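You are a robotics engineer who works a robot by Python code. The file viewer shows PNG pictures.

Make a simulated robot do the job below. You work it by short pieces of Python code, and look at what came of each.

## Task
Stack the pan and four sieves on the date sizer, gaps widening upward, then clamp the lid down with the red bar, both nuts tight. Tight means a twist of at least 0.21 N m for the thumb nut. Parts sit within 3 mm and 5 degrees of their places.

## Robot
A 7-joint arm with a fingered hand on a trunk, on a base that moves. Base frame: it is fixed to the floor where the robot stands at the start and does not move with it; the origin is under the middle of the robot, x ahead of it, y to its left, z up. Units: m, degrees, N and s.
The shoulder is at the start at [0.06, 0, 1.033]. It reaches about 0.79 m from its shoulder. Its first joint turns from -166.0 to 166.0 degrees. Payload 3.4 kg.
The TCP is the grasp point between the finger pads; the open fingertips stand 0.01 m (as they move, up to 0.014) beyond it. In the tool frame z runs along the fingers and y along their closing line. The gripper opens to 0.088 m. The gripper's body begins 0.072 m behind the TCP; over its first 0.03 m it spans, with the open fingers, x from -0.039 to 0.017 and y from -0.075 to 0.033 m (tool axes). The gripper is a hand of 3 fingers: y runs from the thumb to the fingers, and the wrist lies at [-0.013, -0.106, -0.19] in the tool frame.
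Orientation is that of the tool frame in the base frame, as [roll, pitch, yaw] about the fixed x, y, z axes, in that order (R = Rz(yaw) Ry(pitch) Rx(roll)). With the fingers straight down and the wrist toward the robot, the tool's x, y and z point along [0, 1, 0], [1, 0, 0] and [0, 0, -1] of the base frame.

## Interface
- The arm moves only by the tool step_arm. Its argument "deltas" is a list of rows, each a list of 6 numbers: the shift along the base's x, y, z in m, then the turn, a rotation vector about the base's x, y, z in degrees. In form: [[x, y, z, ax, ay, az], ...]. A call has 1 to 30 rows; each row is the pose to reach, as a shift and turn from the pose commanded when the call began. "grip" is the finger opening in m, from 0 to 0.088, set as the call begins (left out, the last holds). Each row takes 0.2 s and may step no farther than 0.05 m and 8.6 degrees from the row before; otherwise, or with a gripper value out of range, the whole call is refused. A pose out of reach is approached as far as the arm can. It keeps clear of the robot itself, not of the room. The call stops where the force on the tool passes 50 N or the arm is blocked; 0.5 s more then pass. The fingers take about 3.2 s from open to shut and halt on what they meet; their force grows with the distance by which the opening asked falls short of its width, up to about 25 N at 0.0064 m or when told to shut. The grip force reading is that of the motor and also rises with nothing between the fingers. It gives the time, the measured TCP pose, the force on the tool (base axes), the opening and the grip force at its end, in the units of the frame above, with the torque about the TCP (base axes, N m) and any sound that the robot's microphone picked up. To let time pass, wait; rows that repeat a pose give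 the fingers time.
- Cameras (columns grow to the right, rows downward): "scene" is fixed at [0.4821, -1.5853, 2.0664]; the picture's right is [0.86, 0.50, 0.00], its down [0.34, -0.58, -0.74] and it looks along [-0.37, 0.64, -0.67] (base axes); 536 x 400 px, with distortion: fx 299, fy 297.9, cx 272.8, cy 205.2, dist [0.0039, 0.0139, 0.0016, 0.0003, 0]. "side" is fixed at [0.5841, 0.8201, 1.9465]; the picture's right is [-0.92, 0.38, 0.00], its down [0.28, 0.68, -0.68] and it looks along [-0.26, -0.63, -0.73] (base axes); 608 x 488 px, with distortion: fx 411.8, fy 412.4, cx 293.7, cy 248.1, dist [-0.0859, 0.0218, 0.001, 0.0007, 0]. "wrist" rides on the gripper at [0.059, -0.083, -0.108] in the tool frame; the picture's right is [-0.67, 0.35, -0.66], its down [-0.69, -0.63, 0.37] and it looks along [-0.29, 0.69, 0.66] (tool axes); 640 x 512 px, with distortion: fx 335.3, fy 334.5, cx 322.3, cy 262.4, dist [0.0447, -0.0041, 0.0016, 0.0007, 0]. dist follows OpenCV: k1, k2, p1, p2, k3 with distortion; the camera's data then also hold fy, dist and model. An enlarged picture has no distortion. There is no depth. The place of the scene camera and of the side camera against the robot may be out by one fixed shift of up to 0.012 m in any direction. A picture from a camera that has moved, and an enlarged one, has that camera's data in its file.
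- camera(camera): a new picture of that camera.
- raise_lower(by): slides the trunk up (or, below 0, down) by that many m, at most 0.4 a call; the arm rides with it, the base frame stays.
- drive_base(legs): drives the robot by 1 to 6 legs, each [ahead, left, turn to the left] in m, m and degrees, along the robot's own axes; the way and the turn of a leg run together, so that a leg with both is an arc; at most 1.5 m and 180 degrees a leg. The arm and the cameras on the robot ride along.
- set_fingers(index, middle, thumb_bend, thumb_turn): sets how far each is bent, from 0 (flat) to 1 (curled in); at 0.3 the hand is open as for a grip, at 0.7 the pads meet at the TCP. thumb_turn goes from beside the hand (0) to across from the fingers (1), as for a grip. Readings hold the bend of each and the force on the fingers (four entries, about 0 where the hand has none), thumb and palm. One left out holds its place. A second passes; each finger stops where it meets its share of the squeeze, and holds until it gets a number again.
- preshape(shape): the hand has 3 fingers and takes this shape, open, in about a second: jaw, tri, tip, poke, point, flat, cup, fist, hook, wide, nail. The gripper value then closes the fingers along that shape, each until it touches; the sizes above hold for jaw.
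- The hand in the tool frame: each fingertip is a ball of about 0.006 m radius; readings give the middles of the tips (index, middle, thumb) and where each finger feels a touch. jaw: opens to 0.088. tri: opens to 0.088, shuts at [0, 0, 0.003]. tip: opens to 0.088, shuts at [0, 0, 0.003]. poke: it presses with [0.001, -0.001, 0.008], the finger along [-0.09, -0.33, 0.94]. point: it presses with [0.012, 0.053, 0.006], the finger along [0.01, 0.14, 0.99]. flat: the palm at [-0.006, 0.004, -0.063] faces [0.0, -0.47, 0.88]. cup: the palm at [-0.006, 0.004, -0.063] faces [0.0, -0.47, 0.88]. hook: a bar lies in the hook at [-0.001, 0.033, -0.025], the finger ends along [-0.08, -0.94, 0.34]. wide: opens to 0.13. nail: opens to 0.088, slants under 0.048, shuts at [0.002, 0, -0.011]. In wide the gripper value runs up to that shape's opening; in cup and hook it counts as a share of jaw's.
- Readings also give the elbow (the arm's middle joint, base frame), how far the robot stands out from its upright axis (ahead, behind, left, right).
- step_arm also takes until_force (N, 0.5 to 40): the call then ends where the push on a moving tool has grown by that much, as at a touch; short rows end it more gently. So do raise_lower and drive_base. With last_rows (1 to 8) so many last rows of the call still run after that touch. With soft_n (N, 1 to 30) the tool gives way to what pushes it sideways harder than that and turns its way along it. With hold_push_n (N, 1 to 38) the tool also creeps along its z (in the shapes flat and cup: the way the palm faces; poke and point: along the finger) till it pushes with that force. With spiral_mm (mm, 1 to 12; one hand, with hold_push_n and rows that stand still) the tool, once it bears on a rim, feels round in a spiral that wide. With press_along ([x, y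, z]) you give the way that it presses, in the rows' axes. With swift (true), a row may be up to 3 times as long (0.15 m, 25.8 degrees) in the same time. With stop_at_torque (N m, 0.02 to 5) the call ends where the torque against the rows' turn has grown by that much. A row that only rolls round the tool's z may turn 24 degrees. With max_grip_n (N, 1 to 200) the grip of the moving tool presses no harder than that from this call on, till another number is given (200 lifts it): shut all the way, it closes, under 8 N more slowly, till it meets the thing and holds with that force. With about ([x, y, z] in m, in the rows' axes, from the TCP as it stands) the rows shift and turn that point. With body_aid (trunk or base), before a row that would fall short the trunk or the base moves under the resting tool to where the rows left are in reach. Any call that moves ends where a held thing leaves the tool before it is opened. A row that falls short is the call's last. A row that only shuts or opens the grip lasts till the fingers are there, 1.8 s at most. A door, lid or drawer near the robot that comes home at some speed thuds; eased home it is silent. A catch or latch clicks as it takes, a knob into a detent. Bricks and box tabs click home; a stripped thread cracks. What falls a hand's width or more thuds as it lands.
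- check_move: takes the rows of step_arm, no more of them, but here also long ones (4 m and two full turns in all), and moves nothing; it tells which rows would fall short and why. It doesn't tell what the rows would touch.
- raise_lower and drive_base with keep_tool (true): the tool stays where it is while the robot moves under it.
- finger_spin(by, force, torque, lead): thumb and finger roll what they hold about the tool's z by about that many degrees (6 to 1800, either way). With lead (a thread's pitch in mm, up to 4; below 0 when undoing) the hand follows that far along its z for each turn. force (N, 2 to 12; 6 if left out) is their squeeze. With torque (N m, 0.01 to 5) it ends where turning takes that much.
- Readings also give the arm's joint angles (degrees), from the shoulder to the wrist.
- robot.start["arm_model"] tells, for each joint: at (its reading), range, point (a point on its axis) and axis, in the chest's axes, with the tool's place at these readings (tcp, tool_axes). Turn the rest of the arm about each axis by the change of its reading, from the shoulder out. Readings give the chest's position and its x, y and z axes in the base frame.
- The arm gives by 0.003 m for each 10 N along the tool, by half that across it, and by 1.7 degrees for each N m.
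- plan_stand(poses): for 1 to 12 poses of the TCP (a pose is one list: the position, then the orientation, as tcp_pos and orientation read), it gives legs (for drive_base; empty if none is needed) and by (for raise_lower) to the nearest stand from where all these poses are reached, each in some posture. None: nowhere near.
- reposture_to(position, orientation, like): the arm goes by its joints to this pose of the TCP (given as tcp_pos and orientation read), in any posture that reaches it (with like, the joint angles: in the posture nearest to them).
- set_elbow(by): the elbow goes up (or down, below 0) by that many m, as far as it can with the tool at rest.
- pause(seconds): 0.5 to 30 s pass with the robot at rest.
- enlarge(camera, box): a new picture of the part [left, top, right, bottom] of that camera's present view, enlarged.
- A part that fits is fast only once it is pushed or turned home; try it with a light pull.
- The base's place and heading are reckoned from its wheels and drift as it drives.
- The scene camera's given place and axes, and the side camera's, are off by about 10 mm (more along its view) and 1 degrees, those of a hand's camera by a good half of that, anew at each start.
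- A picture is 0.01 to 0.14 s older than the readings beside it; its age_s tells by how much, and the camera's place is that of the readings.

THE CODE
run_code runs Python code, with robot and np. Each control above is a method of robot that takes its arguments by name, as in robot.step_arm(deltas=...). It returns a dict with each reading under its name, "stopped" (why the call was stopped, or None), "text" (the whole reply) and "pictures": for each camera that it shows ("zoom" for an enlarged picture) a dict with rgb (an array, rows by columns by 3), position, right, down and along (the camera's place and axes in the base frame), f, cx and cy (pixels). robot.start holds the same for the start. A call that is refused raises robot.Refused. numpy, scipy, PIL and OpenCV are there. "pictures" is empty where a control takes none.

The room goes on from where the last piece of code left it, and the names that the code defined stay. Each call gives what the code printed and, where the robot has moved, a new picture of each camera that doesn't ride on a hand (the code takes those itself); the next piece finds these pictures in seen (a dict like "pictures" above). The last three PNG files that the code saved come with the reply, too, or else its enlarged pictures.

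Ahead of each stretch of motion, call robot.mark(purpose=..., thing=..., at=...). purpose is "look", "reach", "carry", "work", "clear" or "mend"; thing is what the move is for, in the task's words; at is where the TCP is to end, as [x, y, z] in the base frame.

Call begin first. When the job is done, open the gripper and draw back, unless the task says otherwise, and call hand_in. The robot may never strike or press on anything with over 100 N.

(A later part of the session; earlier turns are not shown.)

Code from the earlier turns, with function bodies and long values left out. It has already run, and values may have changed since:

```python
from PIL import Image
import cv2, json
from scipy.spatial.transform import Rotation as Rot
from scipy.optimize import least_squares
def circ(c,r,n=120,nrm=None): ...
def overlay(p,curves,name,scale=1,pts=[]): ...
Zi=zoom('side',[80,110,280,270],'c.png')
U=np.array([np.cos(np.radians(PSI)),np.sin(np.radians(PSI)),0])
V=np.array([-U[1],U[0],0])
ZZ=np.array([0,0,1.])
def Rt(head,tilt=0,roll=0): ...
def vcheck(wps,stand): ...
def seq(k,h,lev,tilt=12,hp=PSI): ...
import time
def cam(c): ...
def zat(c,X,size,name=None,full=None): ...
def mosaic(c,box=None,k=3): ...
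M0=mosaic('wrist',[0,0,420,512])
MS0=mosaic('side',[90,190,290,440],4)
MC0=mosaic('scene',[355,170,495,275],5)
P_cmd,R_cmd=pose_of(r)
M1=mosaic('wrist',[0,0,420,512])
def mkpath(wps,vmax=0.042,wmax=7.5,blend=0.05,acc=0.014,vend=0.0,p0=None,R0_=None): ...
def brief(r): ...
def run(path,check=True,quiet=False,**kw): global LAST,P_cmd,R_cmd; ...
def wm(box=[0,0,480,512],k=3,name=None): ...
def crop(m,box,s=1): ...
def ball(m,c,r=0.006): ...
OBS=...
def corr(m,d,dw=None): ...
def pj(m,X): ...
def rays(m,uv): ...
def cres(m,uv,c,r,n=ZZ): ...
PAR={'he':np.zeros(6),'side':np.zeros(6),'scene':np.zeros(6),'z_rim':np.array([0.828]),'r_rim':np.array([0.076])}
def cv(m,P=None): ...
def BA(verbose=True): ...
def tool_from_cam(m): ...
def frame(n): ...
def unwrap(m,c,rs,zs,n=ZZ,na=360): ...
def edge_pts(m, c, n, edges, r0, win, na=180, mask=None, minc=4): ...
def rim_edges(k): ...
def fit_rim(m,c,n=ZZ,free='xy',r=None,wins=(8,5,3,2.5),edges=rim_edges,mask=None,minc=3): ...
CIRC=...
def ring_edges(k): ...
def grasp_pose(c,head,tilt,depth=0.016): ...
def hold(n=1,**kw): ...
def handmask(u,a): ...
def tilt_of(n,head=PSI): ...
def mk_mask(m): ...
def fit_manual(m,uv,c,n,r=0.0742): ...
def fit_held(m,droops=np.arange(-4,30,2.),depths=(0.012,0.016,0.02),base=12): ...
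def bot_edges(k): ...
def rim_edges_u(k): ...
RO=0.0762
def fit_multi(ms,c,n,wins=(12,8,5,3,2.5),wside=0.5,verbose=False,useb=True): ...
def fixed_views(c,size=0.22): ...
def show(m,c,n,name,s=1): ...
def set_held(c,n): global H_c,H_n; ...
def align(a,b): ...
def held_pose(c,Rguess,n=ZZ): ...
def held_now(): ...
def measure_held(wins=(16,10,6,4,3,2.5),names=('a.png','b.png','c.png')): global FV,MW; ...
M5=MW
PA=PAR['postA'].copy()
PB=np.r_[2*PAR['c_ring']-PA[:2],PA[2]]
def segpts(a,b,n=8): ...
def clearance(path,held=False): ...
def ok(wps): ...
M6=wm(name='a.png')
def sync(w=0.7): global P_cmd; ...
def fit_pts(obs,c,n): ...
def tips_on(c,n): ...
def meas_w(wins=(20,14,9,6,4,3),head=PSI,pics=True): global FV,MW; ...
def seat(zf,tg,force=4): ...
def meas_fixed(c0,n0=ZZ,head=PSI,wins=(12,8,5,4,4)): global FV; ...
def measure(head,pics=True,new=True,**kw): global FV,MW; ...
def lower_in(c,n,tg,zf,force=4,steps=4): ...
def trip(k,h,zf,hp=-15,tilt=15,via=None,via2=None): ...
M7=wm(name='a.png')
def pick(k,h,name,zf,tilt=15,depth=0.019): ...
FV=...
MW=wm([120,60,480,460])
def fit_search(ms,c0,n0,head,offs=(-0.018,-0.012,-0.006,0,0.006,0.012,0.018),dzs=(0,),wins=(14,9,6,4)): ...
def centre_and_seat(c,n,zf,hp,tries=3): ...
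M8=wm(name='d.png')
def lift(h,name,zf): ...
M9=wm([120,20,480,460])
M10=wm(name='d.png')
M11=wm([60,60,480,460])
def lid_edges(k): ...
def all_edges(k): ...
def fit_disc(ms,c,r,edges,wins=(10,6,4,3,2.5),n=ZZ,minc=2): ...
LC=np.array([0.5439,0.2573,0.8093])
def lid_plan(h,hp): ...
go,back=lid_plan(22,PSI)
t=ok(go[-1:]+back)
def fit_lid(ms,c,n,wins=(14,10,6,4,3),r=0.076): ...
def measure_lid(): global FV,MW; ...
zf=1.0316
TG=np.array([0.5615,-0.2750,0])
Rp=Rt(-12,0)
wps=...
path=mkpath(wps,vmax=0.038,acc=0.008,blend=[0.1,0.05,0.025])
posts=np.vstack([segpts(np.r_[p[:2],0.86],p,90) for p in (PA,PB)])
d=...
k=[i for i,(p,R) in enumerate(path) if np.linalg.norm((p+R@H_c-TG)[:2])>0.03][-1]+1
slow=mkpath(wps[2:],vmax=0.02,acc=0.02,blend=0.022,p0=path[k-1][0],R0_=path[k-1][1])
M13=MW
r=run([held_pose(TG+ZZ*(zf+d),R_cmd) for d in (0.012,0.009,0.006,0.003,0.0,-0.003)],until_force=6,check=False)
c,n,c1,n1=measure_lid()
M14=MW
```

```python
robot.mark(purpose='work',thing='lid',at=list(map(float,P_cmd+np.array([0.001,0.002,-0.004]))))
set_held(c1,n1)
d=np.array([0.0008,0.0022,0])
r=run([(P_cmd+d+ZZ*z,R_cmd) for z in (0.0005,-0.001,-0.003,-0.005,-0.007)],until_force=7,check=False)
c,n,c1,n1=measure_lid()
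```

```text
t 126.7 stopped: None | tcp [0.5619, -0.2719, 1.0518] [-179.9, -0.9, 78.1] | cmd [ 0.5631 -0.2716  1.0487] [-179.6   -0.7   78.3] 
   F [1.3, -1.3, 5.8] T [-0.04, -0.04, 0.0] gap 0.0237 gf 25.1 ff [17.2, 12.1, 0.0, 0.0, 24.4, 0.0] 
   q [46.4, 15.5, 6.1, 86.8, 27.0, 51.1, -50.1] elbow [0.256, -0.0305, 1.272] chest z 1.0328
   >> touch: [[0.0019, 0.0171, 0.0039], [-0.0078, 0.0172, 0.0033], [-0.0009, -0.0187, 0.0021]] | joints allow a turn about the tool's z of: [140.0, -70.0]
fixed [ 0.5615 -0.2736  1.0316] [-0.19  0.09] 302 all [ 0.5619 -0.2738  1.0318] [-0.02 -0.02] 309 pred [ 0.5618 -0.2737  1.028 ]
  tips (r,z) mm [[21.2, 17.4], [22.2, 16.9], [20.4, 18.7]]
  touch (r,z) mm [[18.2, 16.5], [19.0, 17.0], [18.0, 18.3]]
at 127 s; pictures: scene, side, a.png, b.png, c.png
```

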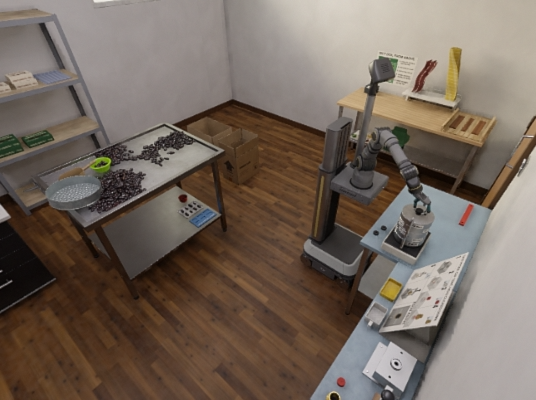

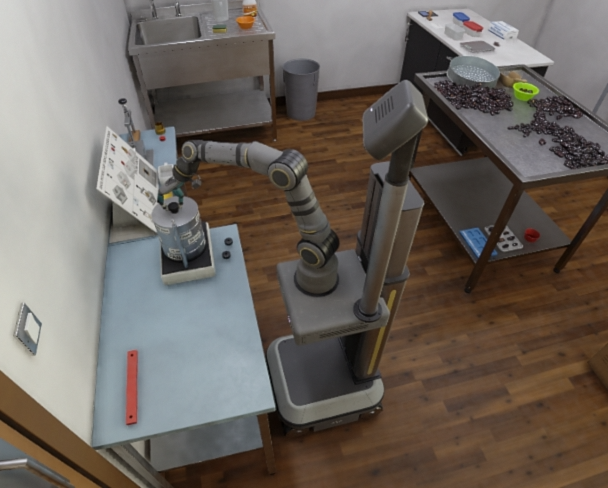

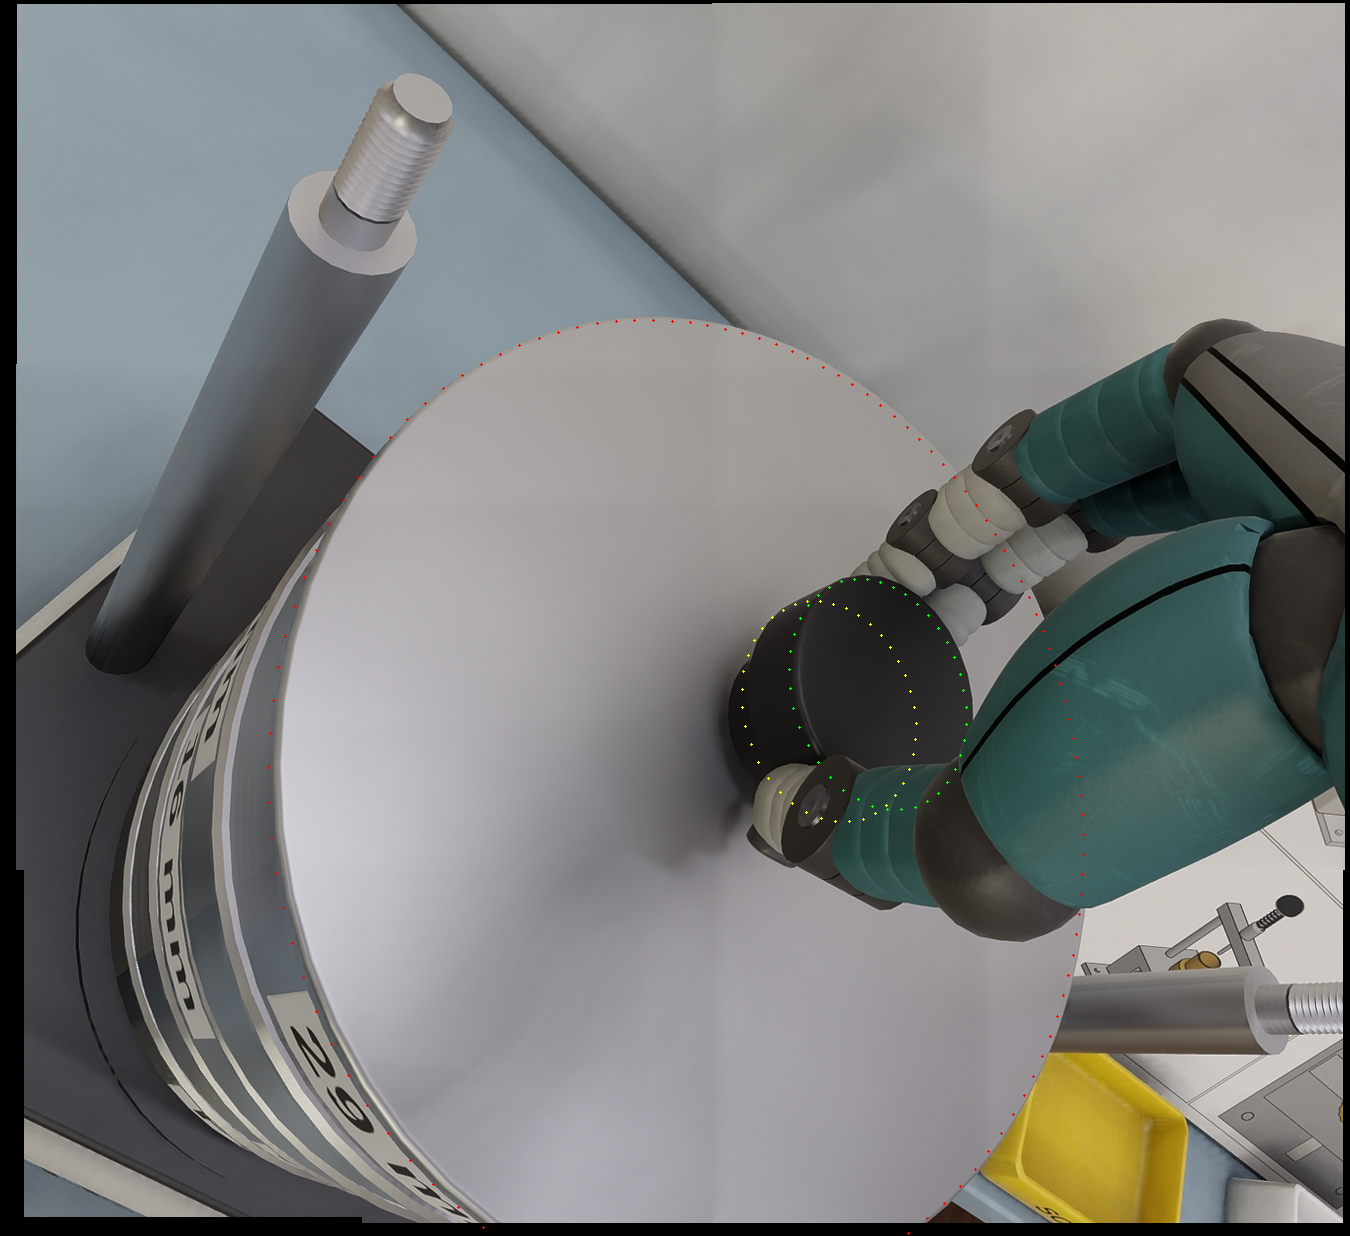

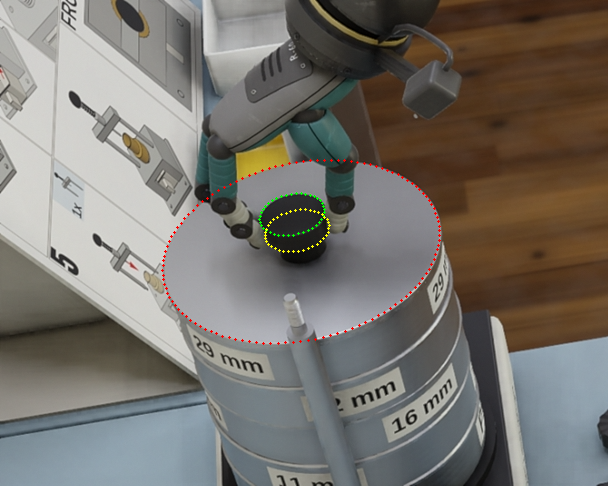

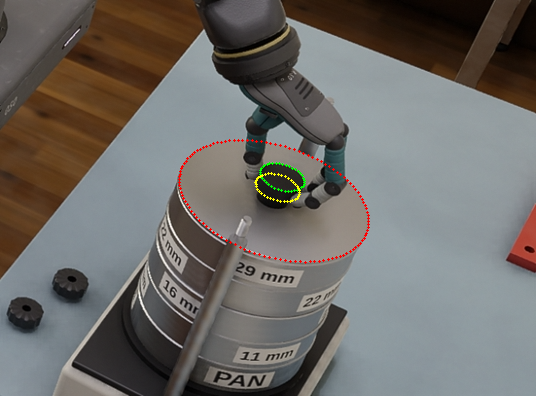

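```python
M15=MW;M15['id']=15
def patch(m,X,size,px=400):
    mm=cv(m);u=pj(mm,X)[0];h=size*mm['f']/((X-mm['position'])@mm['along'])/2;h=max(h,6)
    s=px/(2*h);o=dict(m);o.pop('_g',None)
    M=np.array([[s,0,px/2-s*u[0]],[0,s,px/2-s*u[1]]])
    o.update(rgb=cv2.warpAffine(np.asarray(m['rgb']).astype(np.uint8),M,(px,px),flags=cv2.INTER_CUBIC),f=m['f']*s,cx=m['cx']*s+M[0,2],cy=m['cy']*s+M[1,2]);return o
def sheet(items,name,cols=3):
    ims=[overlay(cv(m),cs,'tmp.jpg') for m,cs in items]
    while len(ims)%cols: ims.append(np.zeros_like(ims[0]))
    Image.fromarray(np.vstack([np.hstack(ims[i:i+cols]) for i in range(0,len(ims),cols)])).save(name)
def stud(p): return [circ(p,0.0035,16),circ(p-ZZ*0.0225,0.008,24)]
SVA=fixed_views(PA,0.05);SVB=fixed_views(PB,0.05)
PT=[patch(m,P-ZZ*0.01,0.045) for P,ms in((PA,SVA+[M13]),(PB,SVB+[M13])) for m in ms]
sheet([(m,stud(PA if i<3 else PB)) for i,m in enumerate(PT)],'a.png')
```

```text
at 127 s; pictures: a.png
```

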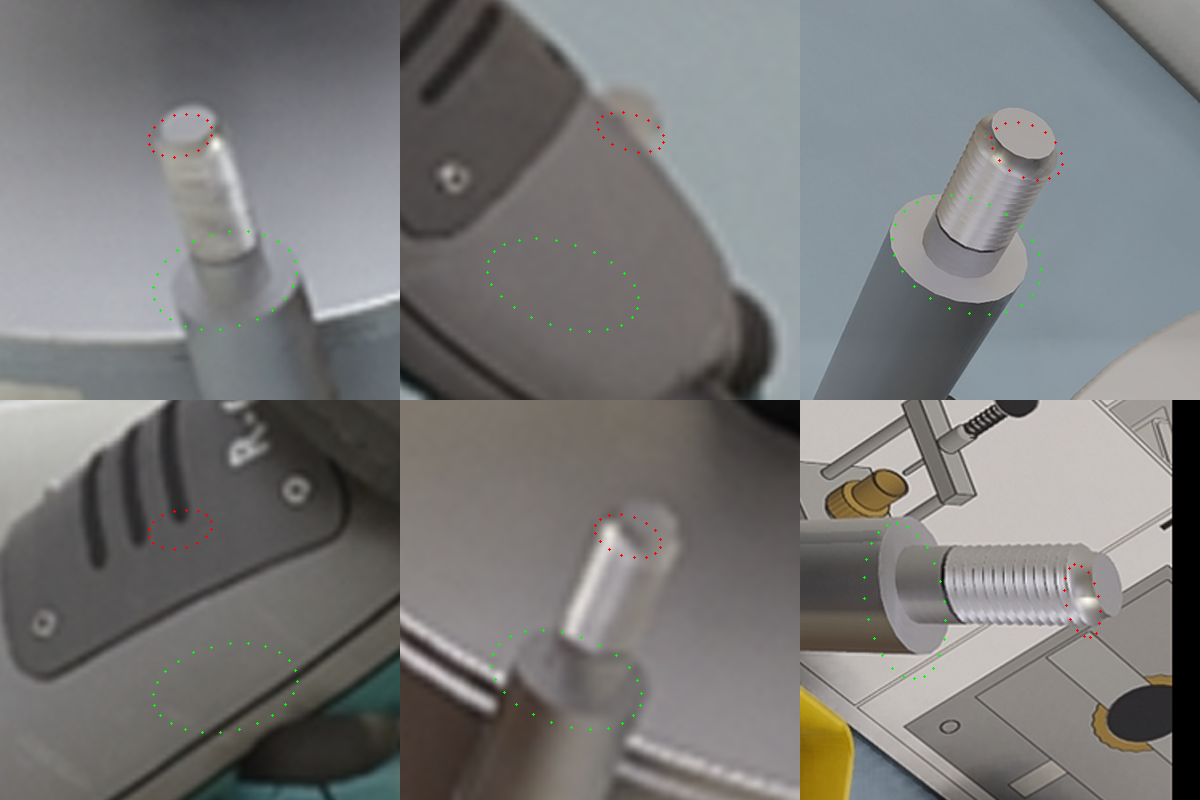

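```python
PT2=[patch(m,P-ZZ*0.01,0.045) for P,m in((PA,MS0),(PA,MC0),(PA,M1),(PA,M11),(PB,MS0),(PB,MC0),(PA,M9),(PA,M15),(PB,M15),(PB,M5),(PA,M0),(PB,M14))]
sheet([(m,[]) for i,m in enumerate(PT2)],'a.png',4)
```

```text
at 127 s; pictures: a.png
```

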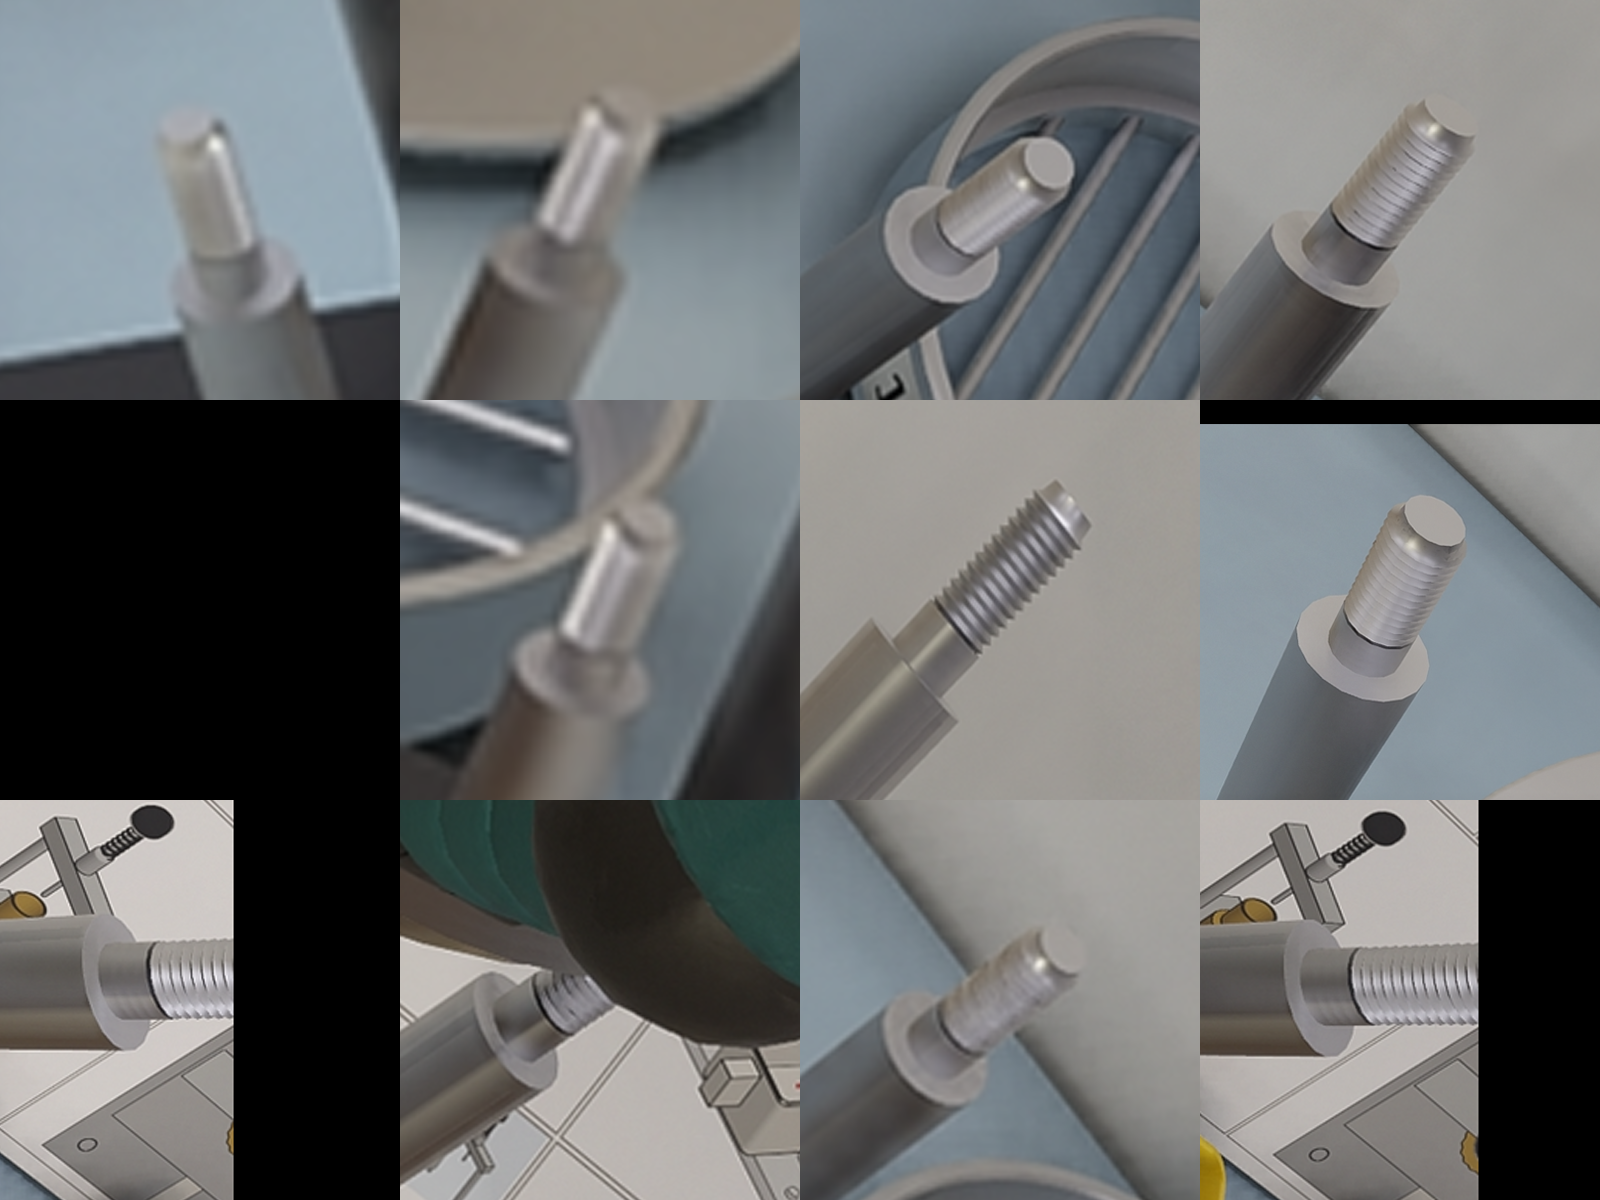

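```python
def back_px(pm,m,uv):
    s=pm['f']/m['f'];return ((uv[0]-pm['cx'])/s+m['cx'],(uv[1]-pm['cy'])/s+m['cy'])
Zi['cam']='side'
L=[(PT[0],SVA[0],'A',(188,125),(237,283)),(PT[2],M13,'A',(223,134),(158,249)),(PT[4],SVB[1],'B',(245,120),(184,276)),(PT[5],M13,'B',(306,183),(113,185)),
(PT2[0],MS0,'A',(187,126),(237,283)),(PT2[1],MC0,'A',(226,106),(161,266)),(PT2[2],M1,'A',(249,164),(141,244)),(PT2[3],M11,'A',(250,115),(134,259)),
(PT2[5],MC0,'B',(244,120),(184,275)),(PT2[6],M9,'A',(275,102),(115,270)),(PT2[7],M15,'A',(235,120),(163,248)),(PT2[8],M15,'B',None,(118,182)),
(PT2[9],M5,'B',None,(116,230)),(PT2[10],M0,'A',(265,151),(135,248)),(PT2[11],M14,'B',None,(119,188))]
for k in('postA','postB','shA','shB'): OBS[k]=[]
for pm,m,k,t,s in L:
    if t: OBS['post'+k].append((m,back_px(pm,m,t)))
    OBS['sh'+k].append((m,back_px(pm,m,s)))
OBS['postA'].append((M14,(393,108)));OBS['shA'].append((M14,(328,230)))
OBS['pl_nl']=OBS['pl_nl'][:3]
OBS['hole1'].append((M7,(1262.5,1254)));OBS['bar_fr'].append((M7,(1298,1279)));OBS['bar_nr'].append((M7,(1281,1327)))
OBS['hole2'].append((M8,(1112,560)))
for m,k in((M6,'s11'),(M7,'s16'),(M8,'s22'),(M10,'s29')):
    c_,n_,k_=fit_multi([m],np.r_[PAR['c_'+k],0.838],ZZ,useb=False)
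    c_,n_,uv,e=fit_rim(cv(m),c_,n_,free='xyzn',wins=(3,),mask=handmask);CIRC.append((m,uv[::3],'c_'+k,'z_rim','r_rim'))
t=time.time();BA();print(time.time()-t)
```

```text
bar_fr [[0.8, 0.0], [0.3, -0.3], [0.2, -0.5], [0.5, 3.2], [-0.9, -0.4], [-0.1, 0.6]]
bar_nr [[2.3, 0.5], [-1.1, 0.1], [-1.0, -1.2], [-0.3, -2.3], [-0.5, -0.1]]
bar_nl [[-1.4, 0.5], [-1.9, -0.4], [0.0, -0.5]]
tip wrist 0 [-0.  -0.3]; tip wrist 1 [ 0.4 -0.9]; tip wrist 2 [-0.4  0.1]; tip wrist 2 [-0.4 -0.3]; tip wrist 1 [ 0.4 -1.8]; tip wrist 0 [ 0.2 -1.1]; tip side 0 [0.4 0. ]; tip side 2 [ 1.3 -0.2]; tip scene 2 [-2.  1.]; tip scene 1 [-0.7  0.7]; 
he [ 0.0007 -0.0038 -0.0094 -0.0032 -0.0006 -0.0052] +- [0.3 0.3 0.4 1.1 0.8 0.9]
side [-0.0019 -0.0068  0.018  -0.0035 -0.0013  0.007 ] +- [2.  2.1 1.4 1.5 1.5 1. ]
scene [ 0.0092  0.0088 -0.0059  0.0074 -0.007  -0.0038] +- [2.  2.9 3.4 1.8 1.2 1.3]
z_rim [0.8388] +- [0.4]
r_rim [0.0741] +- [0.1]
c_pan [0.6937 0.0773] +- [0.4 0.4]
c_s29 [ 0.6678 -0.0853] +- [0.3 0.4]
c_s16 [0.7199 0.2399] +- [0.5 0.4]
c_s22 [ 0.484  -0.0446] +- [0.3 0.3]
c_s11 [ 0.756  -0.2981] +- [0.4 0.4]
bar_fr [0.8235 0.0425 0.8111] +- [0.6 0.5 0.6]
bar_nr [0.7958 0.0474 0.811 ] +- [0.7 0.5 0.6]
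bar_fl [0.8601 0.2665 0.8109] +- [0.8 0.6 0.6]
bar_nl [0.8329 0.2714 0.8097] +- [0.9 0.7 0.9]
hole1 [0.8128 0.0612 0.8112] +- [0.6 0.5 0.6]
hole2 [0.8439 0.2527 0.8114] +- [0.7 0.7 0.7]
tab_fl [0.961  0.2891 0.7986] +- [1.4 0.8 0.9]
nut1 [ 0.4285 -0.2215  0.8169] +- [0.5 0.5 1.1]
nut2 [ 0.4014 -0.2833  0.817 ] +- [0.5 0.6 1.1]
postA [ 0.577  -0.1802  1.0813] +- [0.4 0.3 0.5]
pl_nl [ 0.4942 -0.1527  0.8613] +- [0.5 0.5 1.2]
pl_fr [ 0.6284 -0.3981  0.8609] +- [0.7 0.7 0.9]
pl_fl [ 0.6626 -0.1796  0.861 ] +- [0.7 0.5 1. ]
pl_nr [ 0.4585 -0.3715  0.8614] +- [0.6 0.7 1.1]
s29e [ 0.704  -0.1408  0.8058] +- [0.5 0.6 0.7]
s16a [0.779  0.2663 0.8073] +- [1.8 0.9 1.4]
s16b [0.7689 0.2895 0.8035] +- [2.1 1.2 1.7]
s16c [0.7539 0.1824 0.805 ] +- [0.8 0.5 0.8]
v0 [ 0.0021  0.0006 -0.0008 -0.0011  0.0005  0.0054] +- [0.5 0.5 0.4 0.8 0.8 0.9]
v1 [-0.      0.0001  0.0003  0.0005  0.0003  0.0018] +- [0.3 0.3 0.4 0.7 0.7 0.9]
v2 [ 0.0001 -0.      0.0007 -0.0001 -0.0011 -0.0003] +- [0.3 0.3 0.3 0.7 0.9 0.8]
c_ring [ 0.5616 -0.2758] +- [0.4 0.4]
z_ring [0.8674] +- [0.5]
r_ring [0.0804] +- [0.1]
postB [ 0.546  -0.3712  1.0815] +- [0.5 0.9 0.6]
shA [ 0.5769 -0.1801  1.057 ] +- [0.4 0.3 0.5]
shB [ 0.5459 -0.371   1.0575] +- [0.4 0.7 0.6]
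v7 [-0.0008  0.0004 -0.0002  0.001   0.001   0.0002] +- [0.4 0.4 0.3 1.  1.  0.9]
v8 [ 0.0001 -0.0003  0.0002  0.0002  0.     -0.0006] +- [0.3 0.3 0.3 0.9 0.9 0.9]
v13 [ 0.      0.0001  0.0003 -0.0003 -0.0002  0.0001] +- [0.3 0.2 0.3 0.9 1.  0.9]
v11 [-0.0001 -0.0001 -0.0001 -0.0001  0.0003 -0.0002] +- [0.4 0.3 0.3 1.  0.9 0.9]
v9 [ 0.     -0.      0.0003  0.     -0.0005 -0.0001] +- [0.4 0.3 0.3 1.  1.  0.9]
v15 [-0.0004  0.0003 -0.0006  0.0004  0.0004  0.0001] +- [0.3 0.2 0.3 0.9 1.  0.9]
v14 [ 0.0002 -0.0001 -0.0007  0.0004 -0.0001  0.    ] +- [0.3 0.2 0.3 0.9 1.  0.9]
v5 [-0.0002 -0.0004  0.0002 -0.0006 -0.0001 -0.0007] +- [0.4 0.5 0.4 1.  0.9 1.1]
v6 [-0.0005  0.0002 -0.0011  0.0004  0.0003 -0.0005] +- [0.4 0.3 0.4 0.9 1.  1.1]
v10 [ 0.0003 -0.0005 -0.     -0.0002  0.0002 -0.0002] +- [0.3 0.3 0.3 1.  0.9 1. ]
12.859094381332397
at 127 s; pictures: none, as the robot has not moved
```

```python
PA=PAR['postA'].copy();PB=PAR['postB'].copy();RC=np.r_[(PAR['c_ring']+(PA+PB)[:2]/2)/2,0];print(RC,np.linalg.norm(PA-PB),np.linalg.norm(PAR['hole1']-PAR['hole2']))
c1,n1,k=fit_lid(FV,c1,n1,wins=(8,6,4,4));print('fixed',c1,tilt_of(n1),(c1-RC)[:2]*1000)
c2,n2,k=fit_lid([M15],c1,n1,wins=(8,6,4,3));print('wrist',c2,tilt_of(n2),(c2-RC)[:2]*1000,k)
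c2,n2,k=fit_lid([M15]+FV,c1,n1,wins=(8,6,4,3));print('all',c2,tilt_of(n2),(c2-RC)[:2]*1000,k)
kk=fit_disc([M15]+FV,c1+ZZ*0.025,0.0175,lid_edges,wins=(8,5,3));print(kk,(kk[0]-RC)[:2]*1000)
```

```text
[ 0.5615 -0.2757  0.    ] 0.19344513145687658 0.1940174448457378
fixed [ 0.5618 -0.2738  1.0319] [-0.19  0.07] [0.226  1.9817]
wrist [ 0.56   -0.2742  1.0364] [ 1.91 -0.27] [-1.5623  1.5193] 76
all [ 0.5619 -0.2739  1.032 ] [-0.15  0.12] [0.3687 1.8303] 380
(array([ 0.5619, -0.2739,  1.0568]), np.float64(0.017569878408513023), 253, 265) [0.3744 1.8464]
at 127 s; pictures: none, as the robot has not moved
```

```python
r=run([(P_cmd+np.array([-0.0003,-0.0012,0.002]),R_cmd)],check=False,quiet=True)
robot.mark(purpose='clear',thing='lid',at=list(map(float,P_cmd+ZZ*0.06)))
r=hold(1,grip=0.046)
FV=fixed_views(c1,0.22);c1,n1,k=fit_lid(FV,c1,n1,wins=(8,6,4,4));print('lid',c1,tilt_of(n1),(c1-RC)[:2]*1000);LID=c1.copy()
BC=(PAR['hole1']+PAR['hole2'])/2;dd=PAR['hole2']-PAR['hole1'];hb=np.degrees(np.arctan2(dd[1],dd[0]))-90
dd=PA-PB;hs=np.degrees(np.arctan2(dd[1],dd[0]))-90;print(BC,hb,hs)
Rg=Rt(hb,0);g=np.r_[BC[:2],0.8105]+Rg@np.array([0.0005,0.0007,0])
go=[(P_cmd+ZZ*0.085+U*0.01,R_cmd),(np.array([0.70,-0.04,1.12]),Rg),(g+ZZ*0.11-U*0.02-V*0.01,Rg),(g+ZZ*0.04,Rg),(g,Rg)]
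back=[(g+ZZ*0.05,Rg),(np.array([0.70,-0.0,1.11]),Rg),(RC+ZZ*1.12,Rt(hs,0)),(RC+ZZ*1.066,Rt(hs,0))]
path=mkpath(go[:-1],blend=[0.035,0.1,0.05]);cl=clearance(path)[:,0];t=ok(go+back);print(cl.round(3),t)
assert cl.min()>0.015 and t.startswith('every')
robot.mark(purpose='reach',thing='red bar',at=list(map(float,g)))
r=run(path)
M16=wm([0,0,560,512]);M16['id']=16
def bar_curves(c,R,n=12):
    cs=[np.vstack([segpts(c+R@np.array(a),c+R@np.array(b),n) for a,b in zip(Q,Q[1:]+Q[:1])]) for Q in [[(0.014,0.114,z),(0.014,-0.114,z),(-0.014,-0.114,z),(-0.014,0.114,z)] for z in (0,-0.0105)]]
    return cs+[circ(c+R@np.array([0,s*0.0968,0]),0.005,20,R[:,2]) for s in(1,-1)]
RB0=Rot.from_euler('z',hb,degrees=True).as_matrix()
overlay(cv(M16),bar_curves(BC,RB0,30),'a.png');print(tool_from_cam(M16)[0])
```

```text
t 129.2 stopped: None | tcp [0.5629, -0.2731, 1.0521] [-179.6, -0.9, 78.3] | cmd [ 0.5628 -0.2728  1.0507] [-179.6   -0.7   78.3] 
   F [1.1, -0.7, -0.1] T [-0.02, -0.03, -0.01] gap 0.0458 gf 0.0 ff [0.0, 0.0, 0.1, 0.0, 0.0, 0.0] 
   q [46.4, 15.8, 6.0, 86.3, 26.8, 51.5, -49.9] elbow [0.2576, -0.0294, 1.2736] chest z 1.0326
   >> mean force: [0.46, 0.04, 0.27] | joints allow a turn about the tool's z of: [140.0, -70.0]
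lid [ 0.5616 -0.2745  1.032 ] [-0.14  0.05] [0.0325 1.261 ]
[0.8283 0.157  0.8113] -9.203012295283699 -9.206092891456208
[0.069 0.072 0.076 0.059 0.034 0.034 0.059 0.092 0.127 0.161 0.174 0.188 0.205 0.227 0.251 0.275 0.294 0.305 0.31  0.311] every row is in reach
t 134.5 stopped: None | tcp [0.8286, 0.1582, 0.8491] [179.8, 0.1, 80.4] | cmd [0.8291 0.1574 0.8505] [180.    0.   80.8] 
   F [-0.2, 0.8, -0.3] T [0.01, -0.04, 0.0] gap 0.0458 gf 0.1 ff [0.0, 0.0, 0.1, 0.0, 0.0, 0.0] 
   q [-19.7, 59.5, 1.9, 54.6, -26.4, 33.2, 38.7] elbow [0.4265, 0.0984, 1.1346] chest z 1.0322
   >> joints allow a turn about the tool's z of: [30.0, -50.0]
[0.8279 0.158  0.8504]
at 134 s; pictures: scene, side, a.png
```

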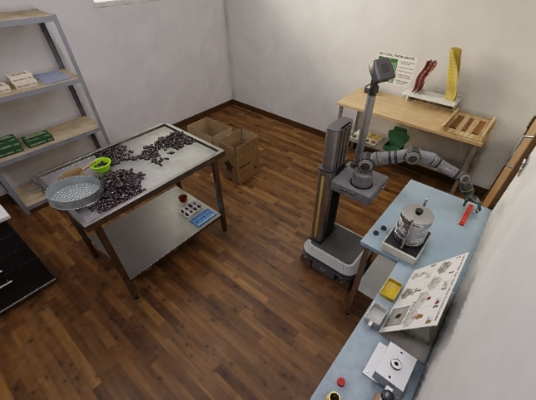

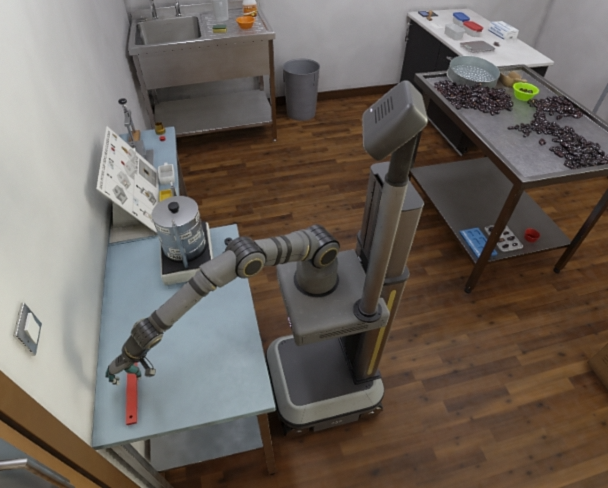

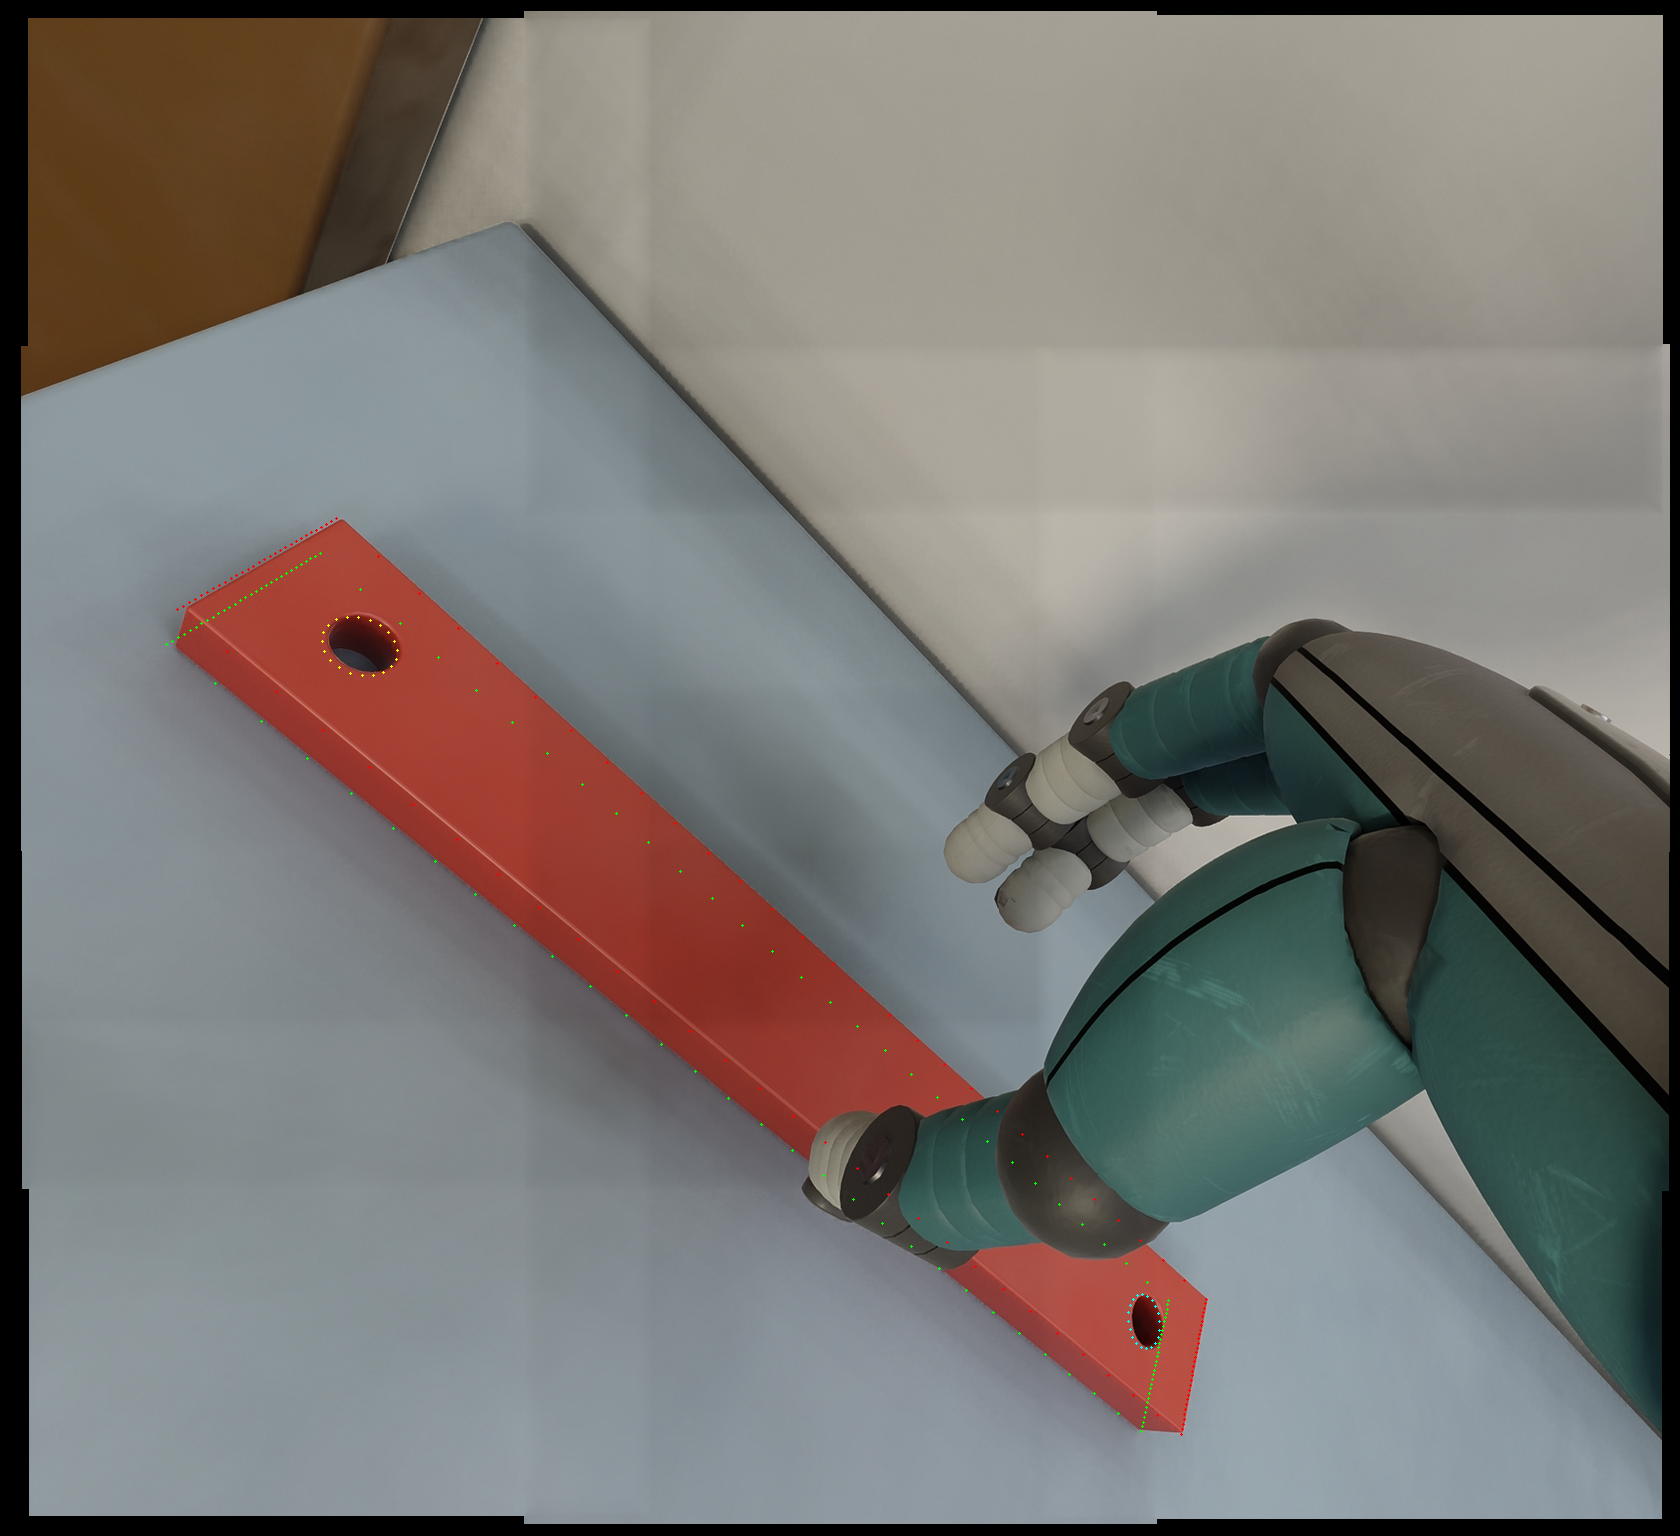

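```python
r=run(mkpath([(g+ZZ*0.008,Rg)],vend=0.005)+[(g+ZZ*z,Rg) for z in (0.004,0.001,-0.001,-0.003)],grip=0.04,until_force=2.5)
print(r['fingertips'])
```

```text
t 137.3 stopped: stopped in row 7: the force on the tool changed by as much as was asked; the commanded pose now lies on the row's line, as far along as the tool got | tcp [0.8281, 0.1579, 0.8105] [179.8, 0.1, 80.4] | cmd [0.8281 0.1579 0.8105] [179.8   0.1  80.4] 
   F [-0.5, -0.3, 1.2] T [0.0, -0.04, -0.01] gap 0.04 gf 0.1 ff [0.3, 0.5, 0.0, 0.0, 0.3, 0.1] 
   q [-20.7, 63.8, 0.0, 54.5, -26.9, 29.1, 41.1] elbow [0.4349, 0.1015, 1.1164] chest z 1.0322
   >> touch: [-, [-0.0059, 0.0261, 0.0094], -] | joints allow a turn about the tool's z of: [30.0, -50.0] | stopped in row 7: the force on the tool changed by as much as was asked; the commanded pose now lies on the row's line, as far along as the tool got
[[0.005, 0.0263, 0.0035], [-0.0102, 0.026, 0.0028], [-0.0001, -0.0259, 0.0016]]
at 137 s; pictures: scene, side
```

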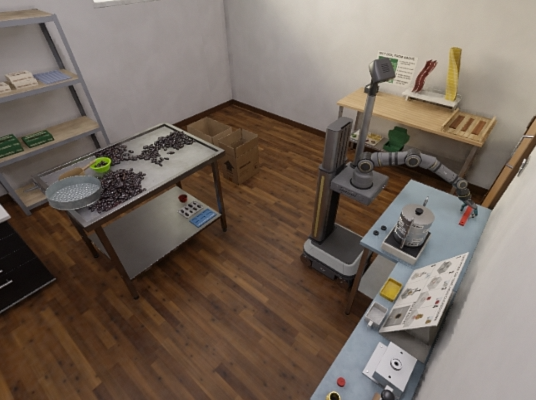

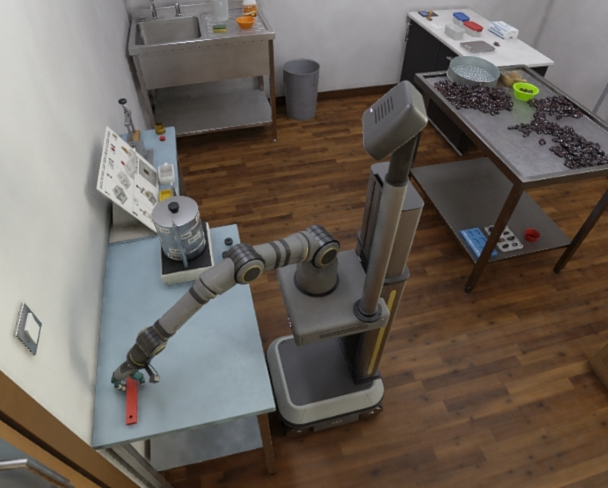

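```python
r=hold(1,grip=0.0);print(r['fingertips'])
assert r['finger forces'][4]>8
B_c=R_cmd.T@(BC-P_cmd);B_R=R_cmd.T@RB0
robot.mark(purpose='carry',thing='red bar',at=[0.5615,-0.2757,1.0665])
r=run(mkpath([(P_cmd+ZZ*0.03,R_cmd)],acc=0.006));print(r['fingertips'])
MW=wm([60,0,560,480])
overlay(cv(MW),bar_curves(P_cmd+R_cmd@B_c,R_cmd@B_R,30),'a.png');
```

```text
t 138.9 stopped: None | tcp [0.8281, 0.1584, 0.8106] [179.8, 0.0, 80.5] | cmd [0.8281 0.1579 0.8105] [179.8   0.1  80.4] 
   F [0.2, 0.0, 1.7] T [-0.04, -0.04, 0.06] gap 0.0198 gf 24.8 ff [15.8, 8.0, 0.0, 0.0, 23.5, 0.0] 
   q [-20.7, 63.8, 0.1, 54.5, -26.9, 29.0, 41.0] elbow [0.4349, 0.1015, 1.1164] chest z 1.0322
   >> mean force: [0.24, 0.19, 1.72] | touch: [[0.0037, 0.0125, 0.0037], [-0.0098, 0.0129, 0.003], [-0.0007, -0.0146, 0.002]] | joints allow a turn about the tool's z of: [30.0, -50.0]
[[0.0035, 0.0163, 0.0034], [-0.0099, 0.0156, 0.003], [0.0004, -0.0182, 0.0023]]
t 140.4 stopped: None | tcp [0.8296, 0.1575, 0.84] [179.8, 0.1, 80.4] | cmd [0.8281 0.1579 0.8405] [179.8   0.1  80.4] 
   F [0.7, -0.3, -1.2] T [0.0, 0.02, 0.03] gap 0.0192 gf 25.2 ff [16.4, 8.1, 0.0, 0.0, 24.4, 0.0] 
   q [-20.0, 60.4, 1.2, 54.8, -26.1, 32.0, 39.0] elbow [0.4313, 0.101, 1.1326] chest z 1.0322
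   >> touch: [[0.0054, 0.0127, 0.0029], [-0.0103, 0.013, 0.003], [-0.0005, -0.0146, 0.0021]] | joints allow a turn about the tool's z of: [30.0, -50.0]
[[0.0049, 0.0164, 0.0026], [-0.0099, 0.0156, 0.003], [0.0004, -0.0182, 0.0023]]
at 140 s; pictures: scene, side, a.png
```

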